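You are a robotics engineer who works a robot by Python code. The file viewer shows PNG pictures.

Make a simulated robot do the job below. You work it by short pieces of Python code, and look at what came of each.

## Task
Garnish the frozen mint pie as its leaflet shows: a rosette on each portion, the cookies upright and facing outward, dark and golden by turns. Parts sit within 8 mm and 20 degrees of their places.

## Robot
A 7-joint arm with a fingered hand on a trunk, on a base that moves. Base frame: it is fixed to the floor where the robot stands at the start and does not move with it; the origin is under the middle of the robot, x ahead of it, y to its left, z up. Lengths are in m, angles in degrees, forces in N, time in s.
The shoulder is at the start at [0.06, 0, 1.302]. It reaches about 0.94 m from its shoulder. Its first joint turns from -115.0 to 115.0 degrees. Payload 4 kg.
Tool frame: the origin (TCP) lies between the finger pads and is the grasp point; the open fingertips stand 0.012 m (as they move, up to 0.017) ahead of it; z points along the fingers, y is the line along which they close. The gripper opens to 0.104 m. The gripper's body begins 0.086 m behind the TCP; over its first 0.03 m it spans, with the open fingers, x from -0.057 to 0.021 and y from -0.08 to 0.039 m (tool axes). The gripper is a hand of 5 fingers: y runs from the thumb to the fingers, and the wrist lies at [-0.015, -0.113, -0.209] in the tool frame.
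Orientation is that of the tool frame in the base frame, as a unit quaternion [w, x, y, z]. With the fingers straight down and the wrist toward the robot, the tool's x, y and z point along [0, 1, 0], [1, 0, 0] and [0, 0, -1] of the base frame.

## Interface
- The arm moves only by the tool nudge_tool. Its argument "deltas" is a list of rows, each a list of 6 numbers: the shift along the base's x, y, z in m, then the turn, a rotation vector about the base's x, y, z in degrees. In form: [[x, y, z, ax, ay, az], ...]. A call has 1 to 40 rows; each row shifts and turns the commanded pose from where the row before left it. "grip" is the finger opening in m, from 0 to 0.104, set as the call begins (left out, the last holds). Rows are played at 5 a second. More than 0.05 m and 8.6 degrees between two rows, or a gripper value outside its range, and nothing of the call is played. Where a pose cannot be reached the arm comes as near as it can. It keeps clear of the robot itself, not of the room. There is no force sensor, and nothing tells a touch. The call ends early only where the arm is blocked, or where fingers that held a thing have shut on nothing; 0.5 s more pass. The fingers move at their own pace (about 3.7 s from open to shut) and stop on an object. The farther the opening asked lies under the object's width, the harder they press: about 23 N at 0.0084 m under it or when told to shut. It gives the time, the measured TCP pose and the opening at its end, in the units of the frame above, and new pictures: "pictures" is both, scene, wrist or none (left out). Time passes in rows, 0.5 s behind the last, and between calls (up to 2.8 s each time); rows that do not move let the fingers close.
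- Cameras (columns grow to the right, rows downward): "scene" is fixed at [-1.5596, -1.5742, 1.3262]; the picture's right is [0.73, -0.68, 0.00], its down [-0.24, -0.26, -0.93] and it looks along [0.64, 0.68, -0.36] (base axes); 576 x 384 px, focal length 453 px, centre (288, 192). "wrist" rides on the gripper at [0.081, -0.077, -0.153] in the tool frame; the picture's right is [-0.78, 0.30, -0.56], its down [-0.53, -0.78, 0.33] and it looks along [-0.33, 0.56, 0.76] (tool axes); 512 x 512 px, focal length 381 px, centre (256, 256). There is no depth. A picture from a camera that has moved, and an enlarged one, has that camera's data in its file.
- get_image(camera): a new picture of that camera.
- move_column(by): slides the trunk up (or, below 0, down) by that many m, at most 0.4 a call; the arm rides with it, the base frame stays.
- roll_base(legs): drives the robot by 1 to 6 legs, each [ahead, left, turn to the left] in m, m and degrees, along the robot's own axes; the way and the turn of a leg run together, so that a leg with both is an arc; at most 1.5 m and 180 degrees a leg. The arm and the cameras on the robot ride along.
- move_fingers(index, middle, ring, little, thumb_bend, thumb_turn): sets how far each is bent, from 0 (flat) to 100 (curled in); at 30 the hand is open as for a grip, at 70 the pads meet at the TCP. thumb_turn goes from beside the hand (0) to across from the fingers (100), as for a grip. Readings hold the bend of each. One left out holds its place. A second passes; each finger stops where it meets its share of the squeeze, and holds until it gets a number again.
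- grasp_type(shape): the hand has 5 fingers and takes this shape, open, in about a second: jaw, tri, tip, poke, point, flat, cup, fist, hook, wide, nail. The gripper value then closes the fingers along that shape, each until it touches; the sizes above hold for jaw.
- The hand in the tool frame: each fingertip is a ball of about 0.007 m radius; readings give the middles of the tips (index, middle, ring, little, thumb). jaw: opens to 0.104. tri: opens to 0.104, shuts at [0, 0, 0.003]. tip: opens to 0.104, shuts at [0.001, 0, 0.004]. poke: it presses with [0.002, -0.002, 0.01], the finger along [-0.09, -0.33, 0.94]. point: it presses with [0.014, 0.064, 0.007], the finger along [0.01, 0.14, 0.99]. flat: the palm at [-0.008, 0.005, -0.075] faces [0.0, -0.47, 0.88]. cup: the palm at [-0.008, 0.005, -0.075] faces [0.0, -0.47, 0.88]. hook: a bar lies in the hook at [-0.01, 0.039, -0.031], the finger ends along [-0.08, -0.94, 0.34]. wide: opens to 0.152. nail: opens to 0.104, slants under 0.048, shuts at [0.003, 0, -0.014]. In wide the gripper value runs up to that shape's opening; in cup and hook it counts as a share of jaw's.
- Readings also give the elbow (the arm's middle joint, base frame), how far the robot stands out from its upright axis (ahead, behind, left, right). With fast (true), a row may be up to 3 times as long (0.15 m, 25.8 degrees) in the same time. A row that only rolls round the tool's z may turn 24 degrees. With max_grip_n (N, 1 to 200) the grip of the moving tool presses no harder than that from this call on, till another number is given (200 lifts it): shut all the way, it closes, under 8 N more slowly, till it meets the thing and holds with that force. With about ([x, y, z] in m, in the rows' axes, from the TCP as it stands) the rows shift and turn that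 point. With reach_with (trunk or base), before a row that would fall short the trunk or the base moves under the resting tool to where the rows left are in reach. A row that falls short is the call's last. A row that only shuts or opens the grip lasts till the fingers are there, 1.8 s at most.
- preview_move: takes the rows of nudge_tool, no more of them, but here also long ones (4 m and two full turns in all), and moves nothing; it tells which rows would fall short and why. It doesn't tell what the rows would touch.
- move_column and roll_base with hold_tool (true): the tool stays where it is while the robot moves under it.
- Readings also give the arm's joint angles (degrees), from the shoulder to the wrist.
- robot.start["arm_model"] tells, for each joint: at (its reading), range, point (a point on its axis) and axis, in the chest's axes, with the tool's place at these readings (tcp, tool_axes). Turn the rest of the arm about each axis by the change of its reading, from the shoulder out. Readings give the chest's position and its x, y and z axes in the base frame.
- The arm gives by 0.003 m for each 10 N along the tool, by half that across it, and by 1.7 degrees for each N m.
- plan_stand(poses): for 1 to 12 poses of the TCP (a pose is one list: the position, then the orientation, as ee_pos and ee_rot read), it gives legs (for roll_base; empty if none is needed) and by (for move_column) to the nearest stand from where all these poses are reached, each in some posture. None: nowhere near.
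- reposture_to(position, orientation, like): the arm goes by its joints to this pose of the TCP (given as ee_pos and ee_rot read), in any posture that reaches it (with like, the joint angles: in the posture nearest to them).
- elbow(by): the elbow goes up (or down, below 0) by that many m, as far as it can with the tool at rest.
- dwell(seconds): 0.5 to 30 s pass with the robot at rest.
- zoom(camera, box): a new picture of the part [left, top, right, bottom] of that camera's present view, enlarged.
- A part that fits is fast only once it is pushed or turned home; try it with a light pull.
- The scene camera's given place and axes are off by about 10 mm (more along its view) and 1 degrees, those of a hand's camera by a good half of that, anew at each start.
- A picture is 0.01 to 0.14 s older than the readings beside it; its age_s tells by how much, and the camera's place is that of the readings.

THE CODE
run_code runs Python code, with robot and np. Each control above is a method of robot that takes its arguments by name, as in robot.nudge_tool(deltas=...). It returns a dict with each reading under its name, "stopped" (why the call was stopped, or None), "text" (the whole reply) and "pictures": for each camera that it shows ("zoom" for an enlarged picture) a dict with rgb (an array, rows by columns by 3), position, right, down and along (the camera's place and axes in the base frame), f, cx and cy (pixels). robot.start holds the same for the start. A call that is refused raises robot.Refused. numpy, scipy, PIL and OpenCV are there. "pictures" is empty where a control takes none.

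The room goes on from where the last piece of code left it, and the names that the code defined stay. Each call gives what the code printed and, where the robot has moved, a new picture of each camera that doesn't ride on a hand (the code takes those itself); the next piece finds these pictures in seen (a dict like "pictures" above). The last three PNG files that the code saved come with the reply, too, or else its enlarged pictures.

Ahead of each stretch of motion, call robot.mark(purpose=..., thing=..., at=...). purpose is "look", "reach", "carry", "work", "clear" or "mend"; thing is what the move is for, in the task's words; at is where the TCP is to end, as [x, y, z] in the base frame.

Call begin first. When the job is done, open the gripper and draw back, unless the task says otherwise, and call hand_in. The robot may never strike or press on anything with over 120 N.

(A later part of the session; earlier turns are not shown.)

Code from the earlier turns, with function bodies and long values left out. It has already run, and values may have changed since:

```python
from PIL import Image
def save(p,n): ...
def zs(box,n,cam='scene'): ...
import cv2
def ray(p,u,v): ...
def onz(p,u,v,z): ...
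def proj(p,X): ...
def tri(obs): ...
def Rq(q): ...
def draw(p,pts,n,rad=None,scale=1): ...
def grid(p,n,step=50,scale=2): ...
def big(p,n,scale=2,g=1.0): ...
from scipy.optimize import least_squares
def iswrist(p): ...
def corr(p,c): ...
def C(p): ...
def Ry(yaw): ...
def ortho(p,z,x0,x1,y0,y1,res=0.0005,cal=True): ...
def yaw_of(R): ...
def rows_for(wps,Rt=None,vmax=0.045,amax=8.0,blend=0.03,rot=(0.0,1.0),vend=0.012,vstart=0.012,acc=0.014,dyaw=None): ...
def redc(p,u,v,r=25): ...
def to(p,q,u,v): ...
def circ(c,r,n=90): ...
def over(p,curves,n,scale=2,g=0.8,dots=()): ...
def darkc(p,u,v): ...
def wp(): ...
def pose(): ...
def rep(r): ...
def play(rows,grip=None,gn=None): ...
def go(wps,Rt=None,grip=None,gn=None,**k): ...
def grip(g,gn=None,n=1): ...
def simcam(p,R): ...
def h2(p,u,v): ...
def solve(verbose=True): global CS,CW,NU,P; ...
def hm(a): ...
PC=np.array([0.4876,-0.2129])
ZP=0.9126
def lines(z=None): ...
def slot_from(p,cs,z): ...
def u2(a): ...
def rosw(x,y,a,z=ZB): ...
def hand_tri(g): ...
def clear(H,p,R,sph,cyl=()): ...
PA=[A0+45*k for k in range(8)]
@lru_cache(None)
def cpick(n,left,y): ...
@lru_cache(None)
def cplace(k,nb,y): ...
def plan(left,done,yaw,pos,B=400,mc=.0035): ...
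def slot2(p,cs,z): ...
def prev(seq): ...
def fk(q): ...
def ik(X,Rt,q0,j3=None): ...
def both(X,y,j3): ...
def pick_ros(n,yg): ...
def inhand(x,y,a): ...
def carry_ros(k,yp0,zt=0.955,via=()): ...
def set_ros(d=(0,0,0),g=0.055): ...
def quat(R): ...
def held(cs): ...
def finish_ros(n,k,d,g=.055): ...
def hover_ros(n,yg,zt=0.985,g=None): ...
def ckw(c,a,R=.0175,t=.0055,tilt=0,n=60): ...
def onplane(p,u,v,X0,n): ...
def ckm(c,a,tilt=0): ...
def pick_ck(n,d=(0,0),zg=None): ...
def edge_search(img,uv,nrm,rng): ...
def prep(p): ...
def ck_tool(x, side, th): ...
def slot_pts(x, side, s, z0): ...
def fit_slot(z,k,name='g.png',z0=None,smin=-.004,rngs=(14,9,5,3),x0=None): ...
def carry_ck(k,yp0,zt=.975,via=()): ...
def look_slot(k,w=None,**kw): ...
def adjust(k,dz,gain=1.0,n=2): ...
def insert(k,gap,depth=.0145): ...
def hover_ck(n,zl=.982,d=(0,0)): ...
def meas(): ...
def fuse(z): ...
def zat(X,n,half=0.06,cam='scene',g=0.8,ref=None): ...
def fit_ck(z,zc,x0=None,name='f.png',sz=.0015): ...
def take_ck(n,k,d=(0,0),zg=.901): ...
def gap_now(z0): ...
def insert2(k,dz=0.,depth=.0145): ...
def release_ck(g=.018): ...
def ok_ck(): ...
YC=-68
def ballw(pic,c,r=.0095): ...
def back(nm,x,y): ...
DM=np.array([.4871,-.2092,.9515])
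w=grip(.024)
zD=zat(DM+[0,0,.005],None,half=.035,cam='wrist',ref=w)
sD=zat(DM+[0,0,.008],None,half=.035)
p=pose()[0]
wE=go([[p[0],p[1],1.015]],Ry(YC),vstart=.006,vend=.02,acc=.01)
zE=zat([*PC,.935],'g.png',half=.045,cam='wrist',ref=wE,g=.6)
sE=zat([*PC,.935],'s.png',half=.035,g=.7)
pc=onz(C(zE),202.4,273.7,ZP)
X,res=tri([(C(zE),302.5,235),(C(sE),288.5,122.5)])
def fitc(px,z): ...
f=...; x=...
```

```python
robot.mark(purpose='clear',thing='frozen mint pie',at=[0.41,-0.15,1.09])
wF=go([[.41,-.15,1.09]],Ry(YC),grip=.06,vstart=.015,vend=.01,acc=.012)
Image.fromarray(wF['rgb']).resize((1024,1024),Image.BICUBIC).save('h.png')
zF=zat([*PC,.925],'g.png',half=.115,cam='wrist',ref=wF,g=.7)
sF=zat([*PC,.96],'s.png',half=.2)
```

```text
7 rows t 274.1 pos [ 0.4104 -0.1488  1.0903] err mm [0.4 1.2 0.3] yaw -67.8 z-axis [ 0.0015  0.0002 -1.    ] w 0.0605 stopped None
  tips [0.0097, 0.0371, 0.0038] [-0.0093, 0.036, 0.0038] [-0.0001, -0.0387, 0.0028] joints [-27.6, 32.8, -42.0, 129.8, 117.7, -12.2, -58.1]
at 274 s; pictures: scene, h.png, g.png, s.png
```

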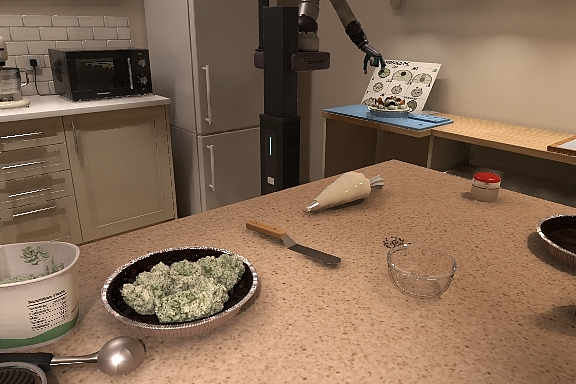

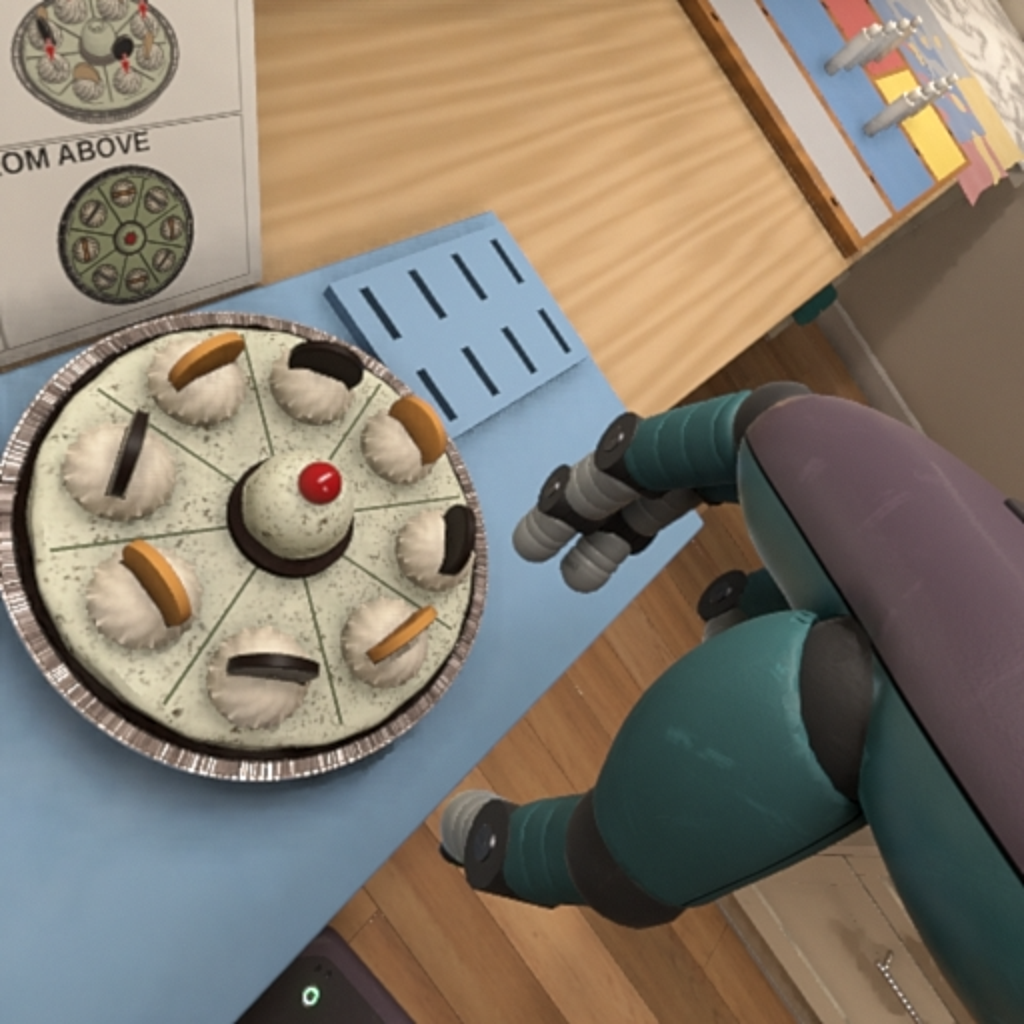

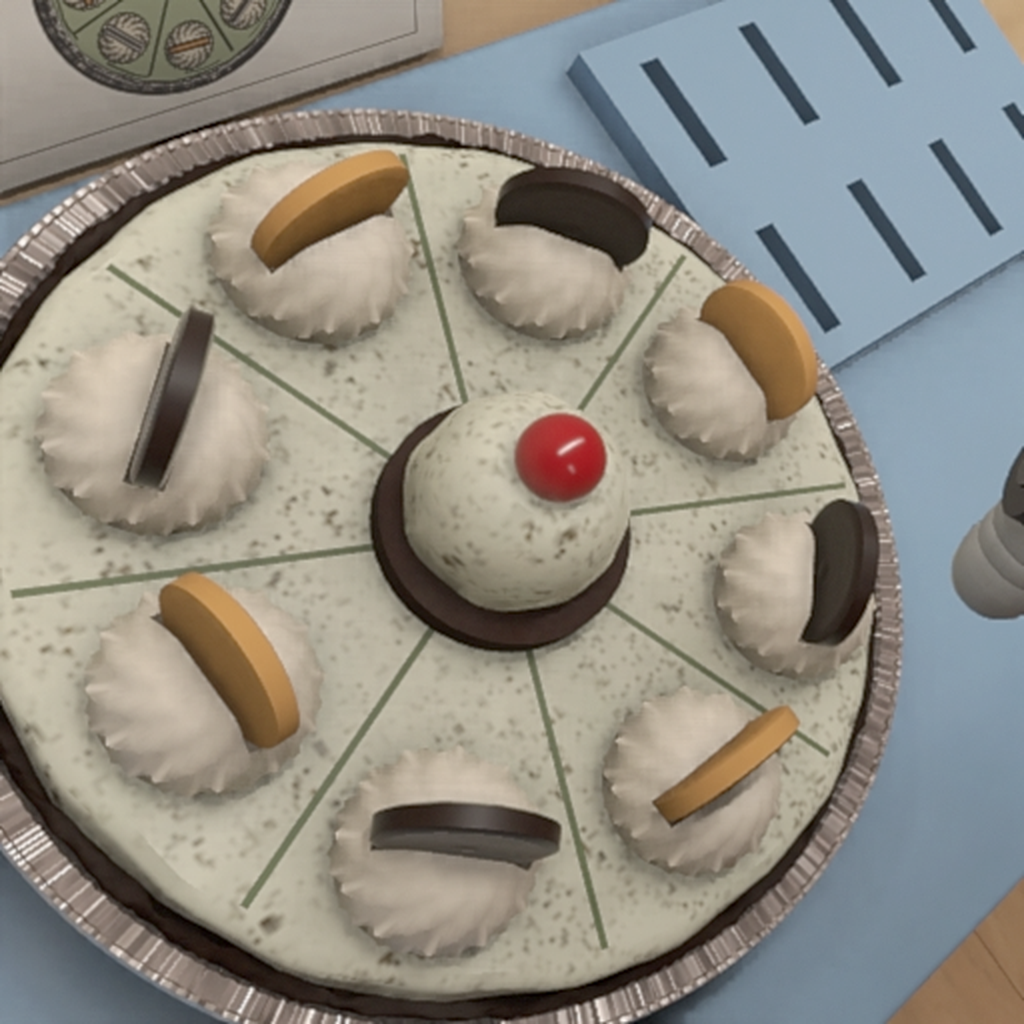

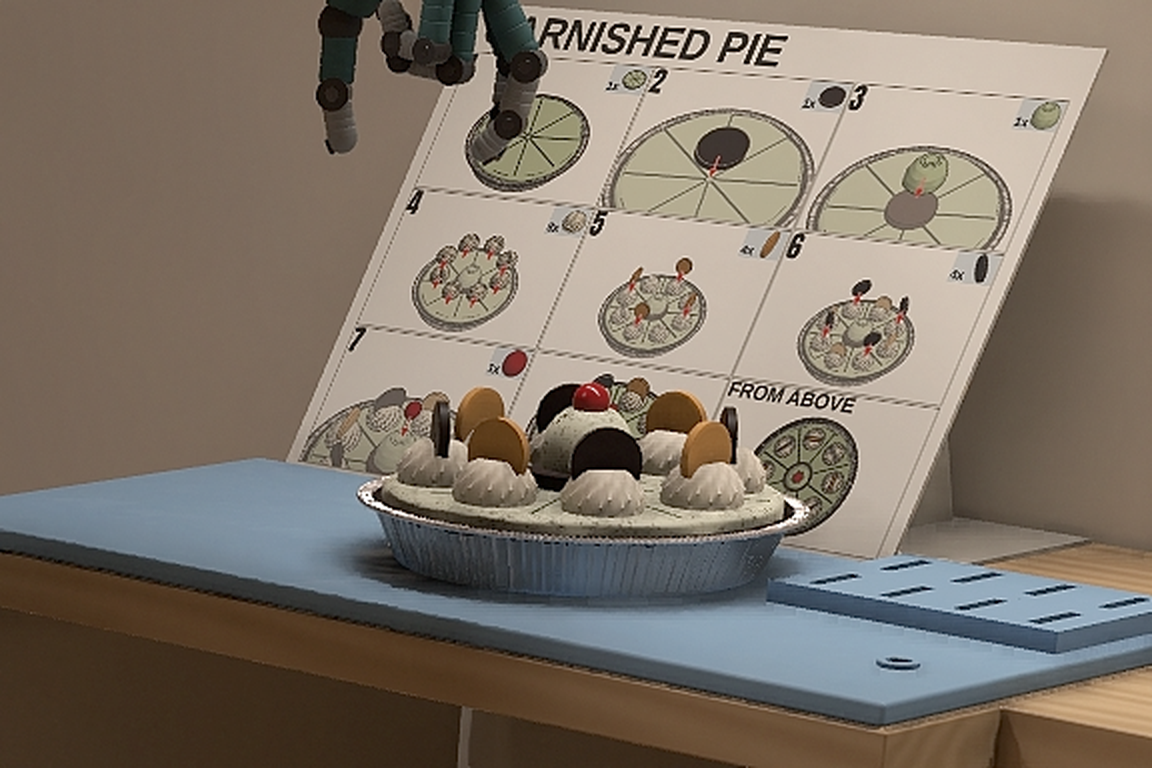

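```python
def rect(pic,c,z,half=.12,N=1000):
    g=np.linspace(-half,half,N); U,V=np.meshgrid(g,g)
    Xs=np.stack([c[0]-V.ravel(),c[1]-U.ravel(),np.full(N*N,z)],1)
    uv=proj(C(pic),Xs)-.5
    return cv2.remap(pic['rgb'],uv[:,0].reshape(N,N).astype(np.float32),uv[:,1].reshape(N,N).astype(np.float32),cv2.INTER_CUBIC)
# centre and directions from the score line ends in this picture
ends=[(404,156),(110,268),(13,594),(245,906),(604,947),(827,752),(843,486),(683,257)]
E=np.array([onz(C(zF),u/2,v/2,ZP) for u,v in ends])[:,:2]; c=E.mean(0); rl=np.linalg.norm(E-c,axis=1)
an=np.degrees(np.arctan2(*(E-c).T[::-1])); print(c,rl,(an+22.5+22.5)%45-22.5)
cur=[]
for k in range(8):
    q=c+.0737*u2(PA[k]); cur.append(circ([*q,ZP+.002],.020)); cur+=list(ckw([*q,.937],PA[k]+90,.018,.0045))
over(zF,cur,'g.png',g=.7)
zL=robot.zoom(camera='wrist',box=[20,75,106,161])['pictures']['zoom']
Image.fromarray(zL['rgb']).resize((1024,1024),Image.BICUBIC).save('h.png')
```

```text
[ 0.4866 -0.2124] [0.0964 0.0964 0.0965 0.0965 0.0965 0.0961 0.0962 0.0963] [-3.9136 -3.6507 -3.7011 -3.5631 -3.6798 -3.4378 -3.7611 -3.6513]
at 274 s; pictures: g.png, h.png
```

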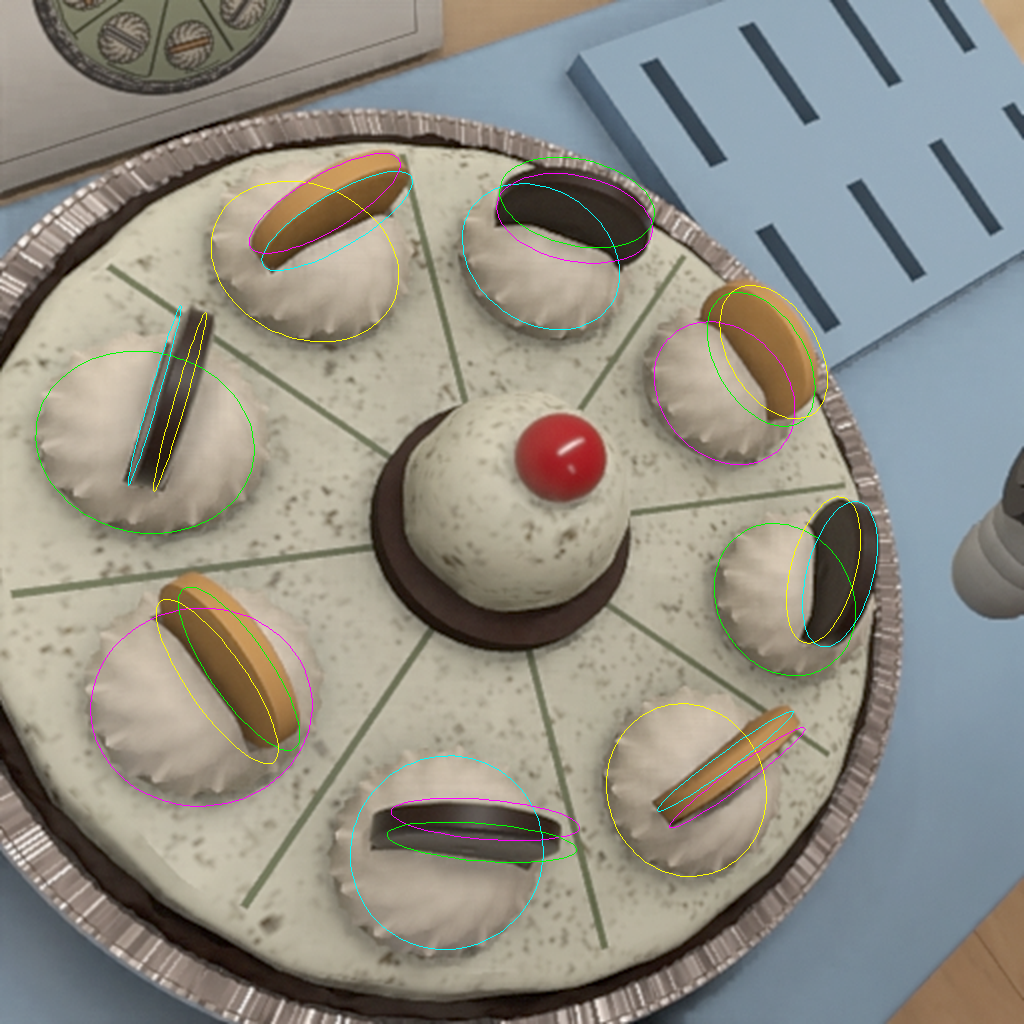

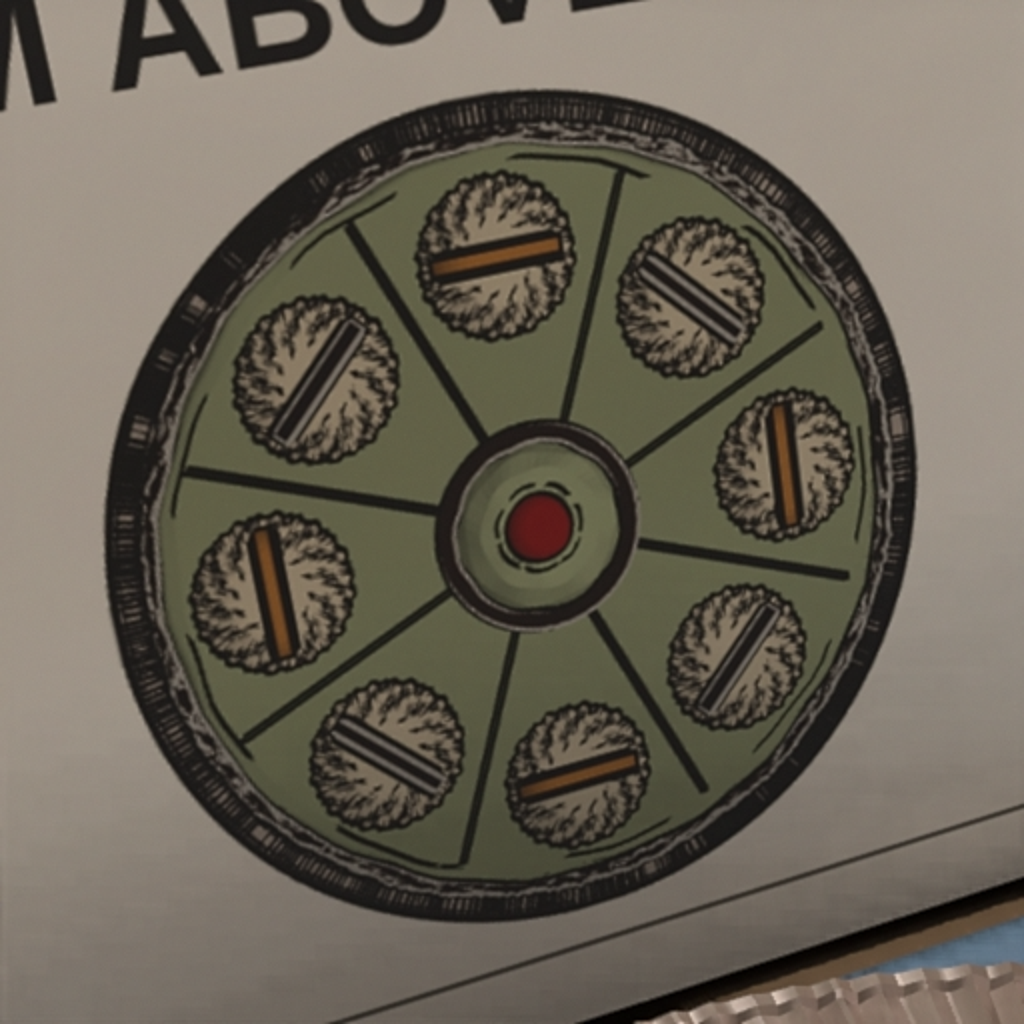

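```python
le=np.array([(622,170),(822,324),(849,576),(705,791),(463,863),(243,742),(186,470),(348,225)],float)
tw=np.array([96.4*u2(-22.5-45*i) for i in range(8)])
H,_=cv2.findHomography(le,tw)
ck=cv2.perspectiveTransform(np.array([[(496,256),(690,298),(785,465),(738,657),(579,776),(387,755),(273,593),(317,380),(539,527)]],float),H)[0]
print(np.round(np.linalg.norm(ck,axis=1),1),np.round(np.degrees(np.arctan2(ck[:,1],ck[:,0])),1))
```

```text
[73.8 73.1 73.3 73.4 73.5 73.5 73.7 73.8  0.2] [   0.3  -44.6  -89.9 -134.8 -179.9  134.7   89.7   44.9   48.7]
at 274 s; pictures: none, as the robot has not moved
```

Request:
hand_in()

```text
Handed in.
```

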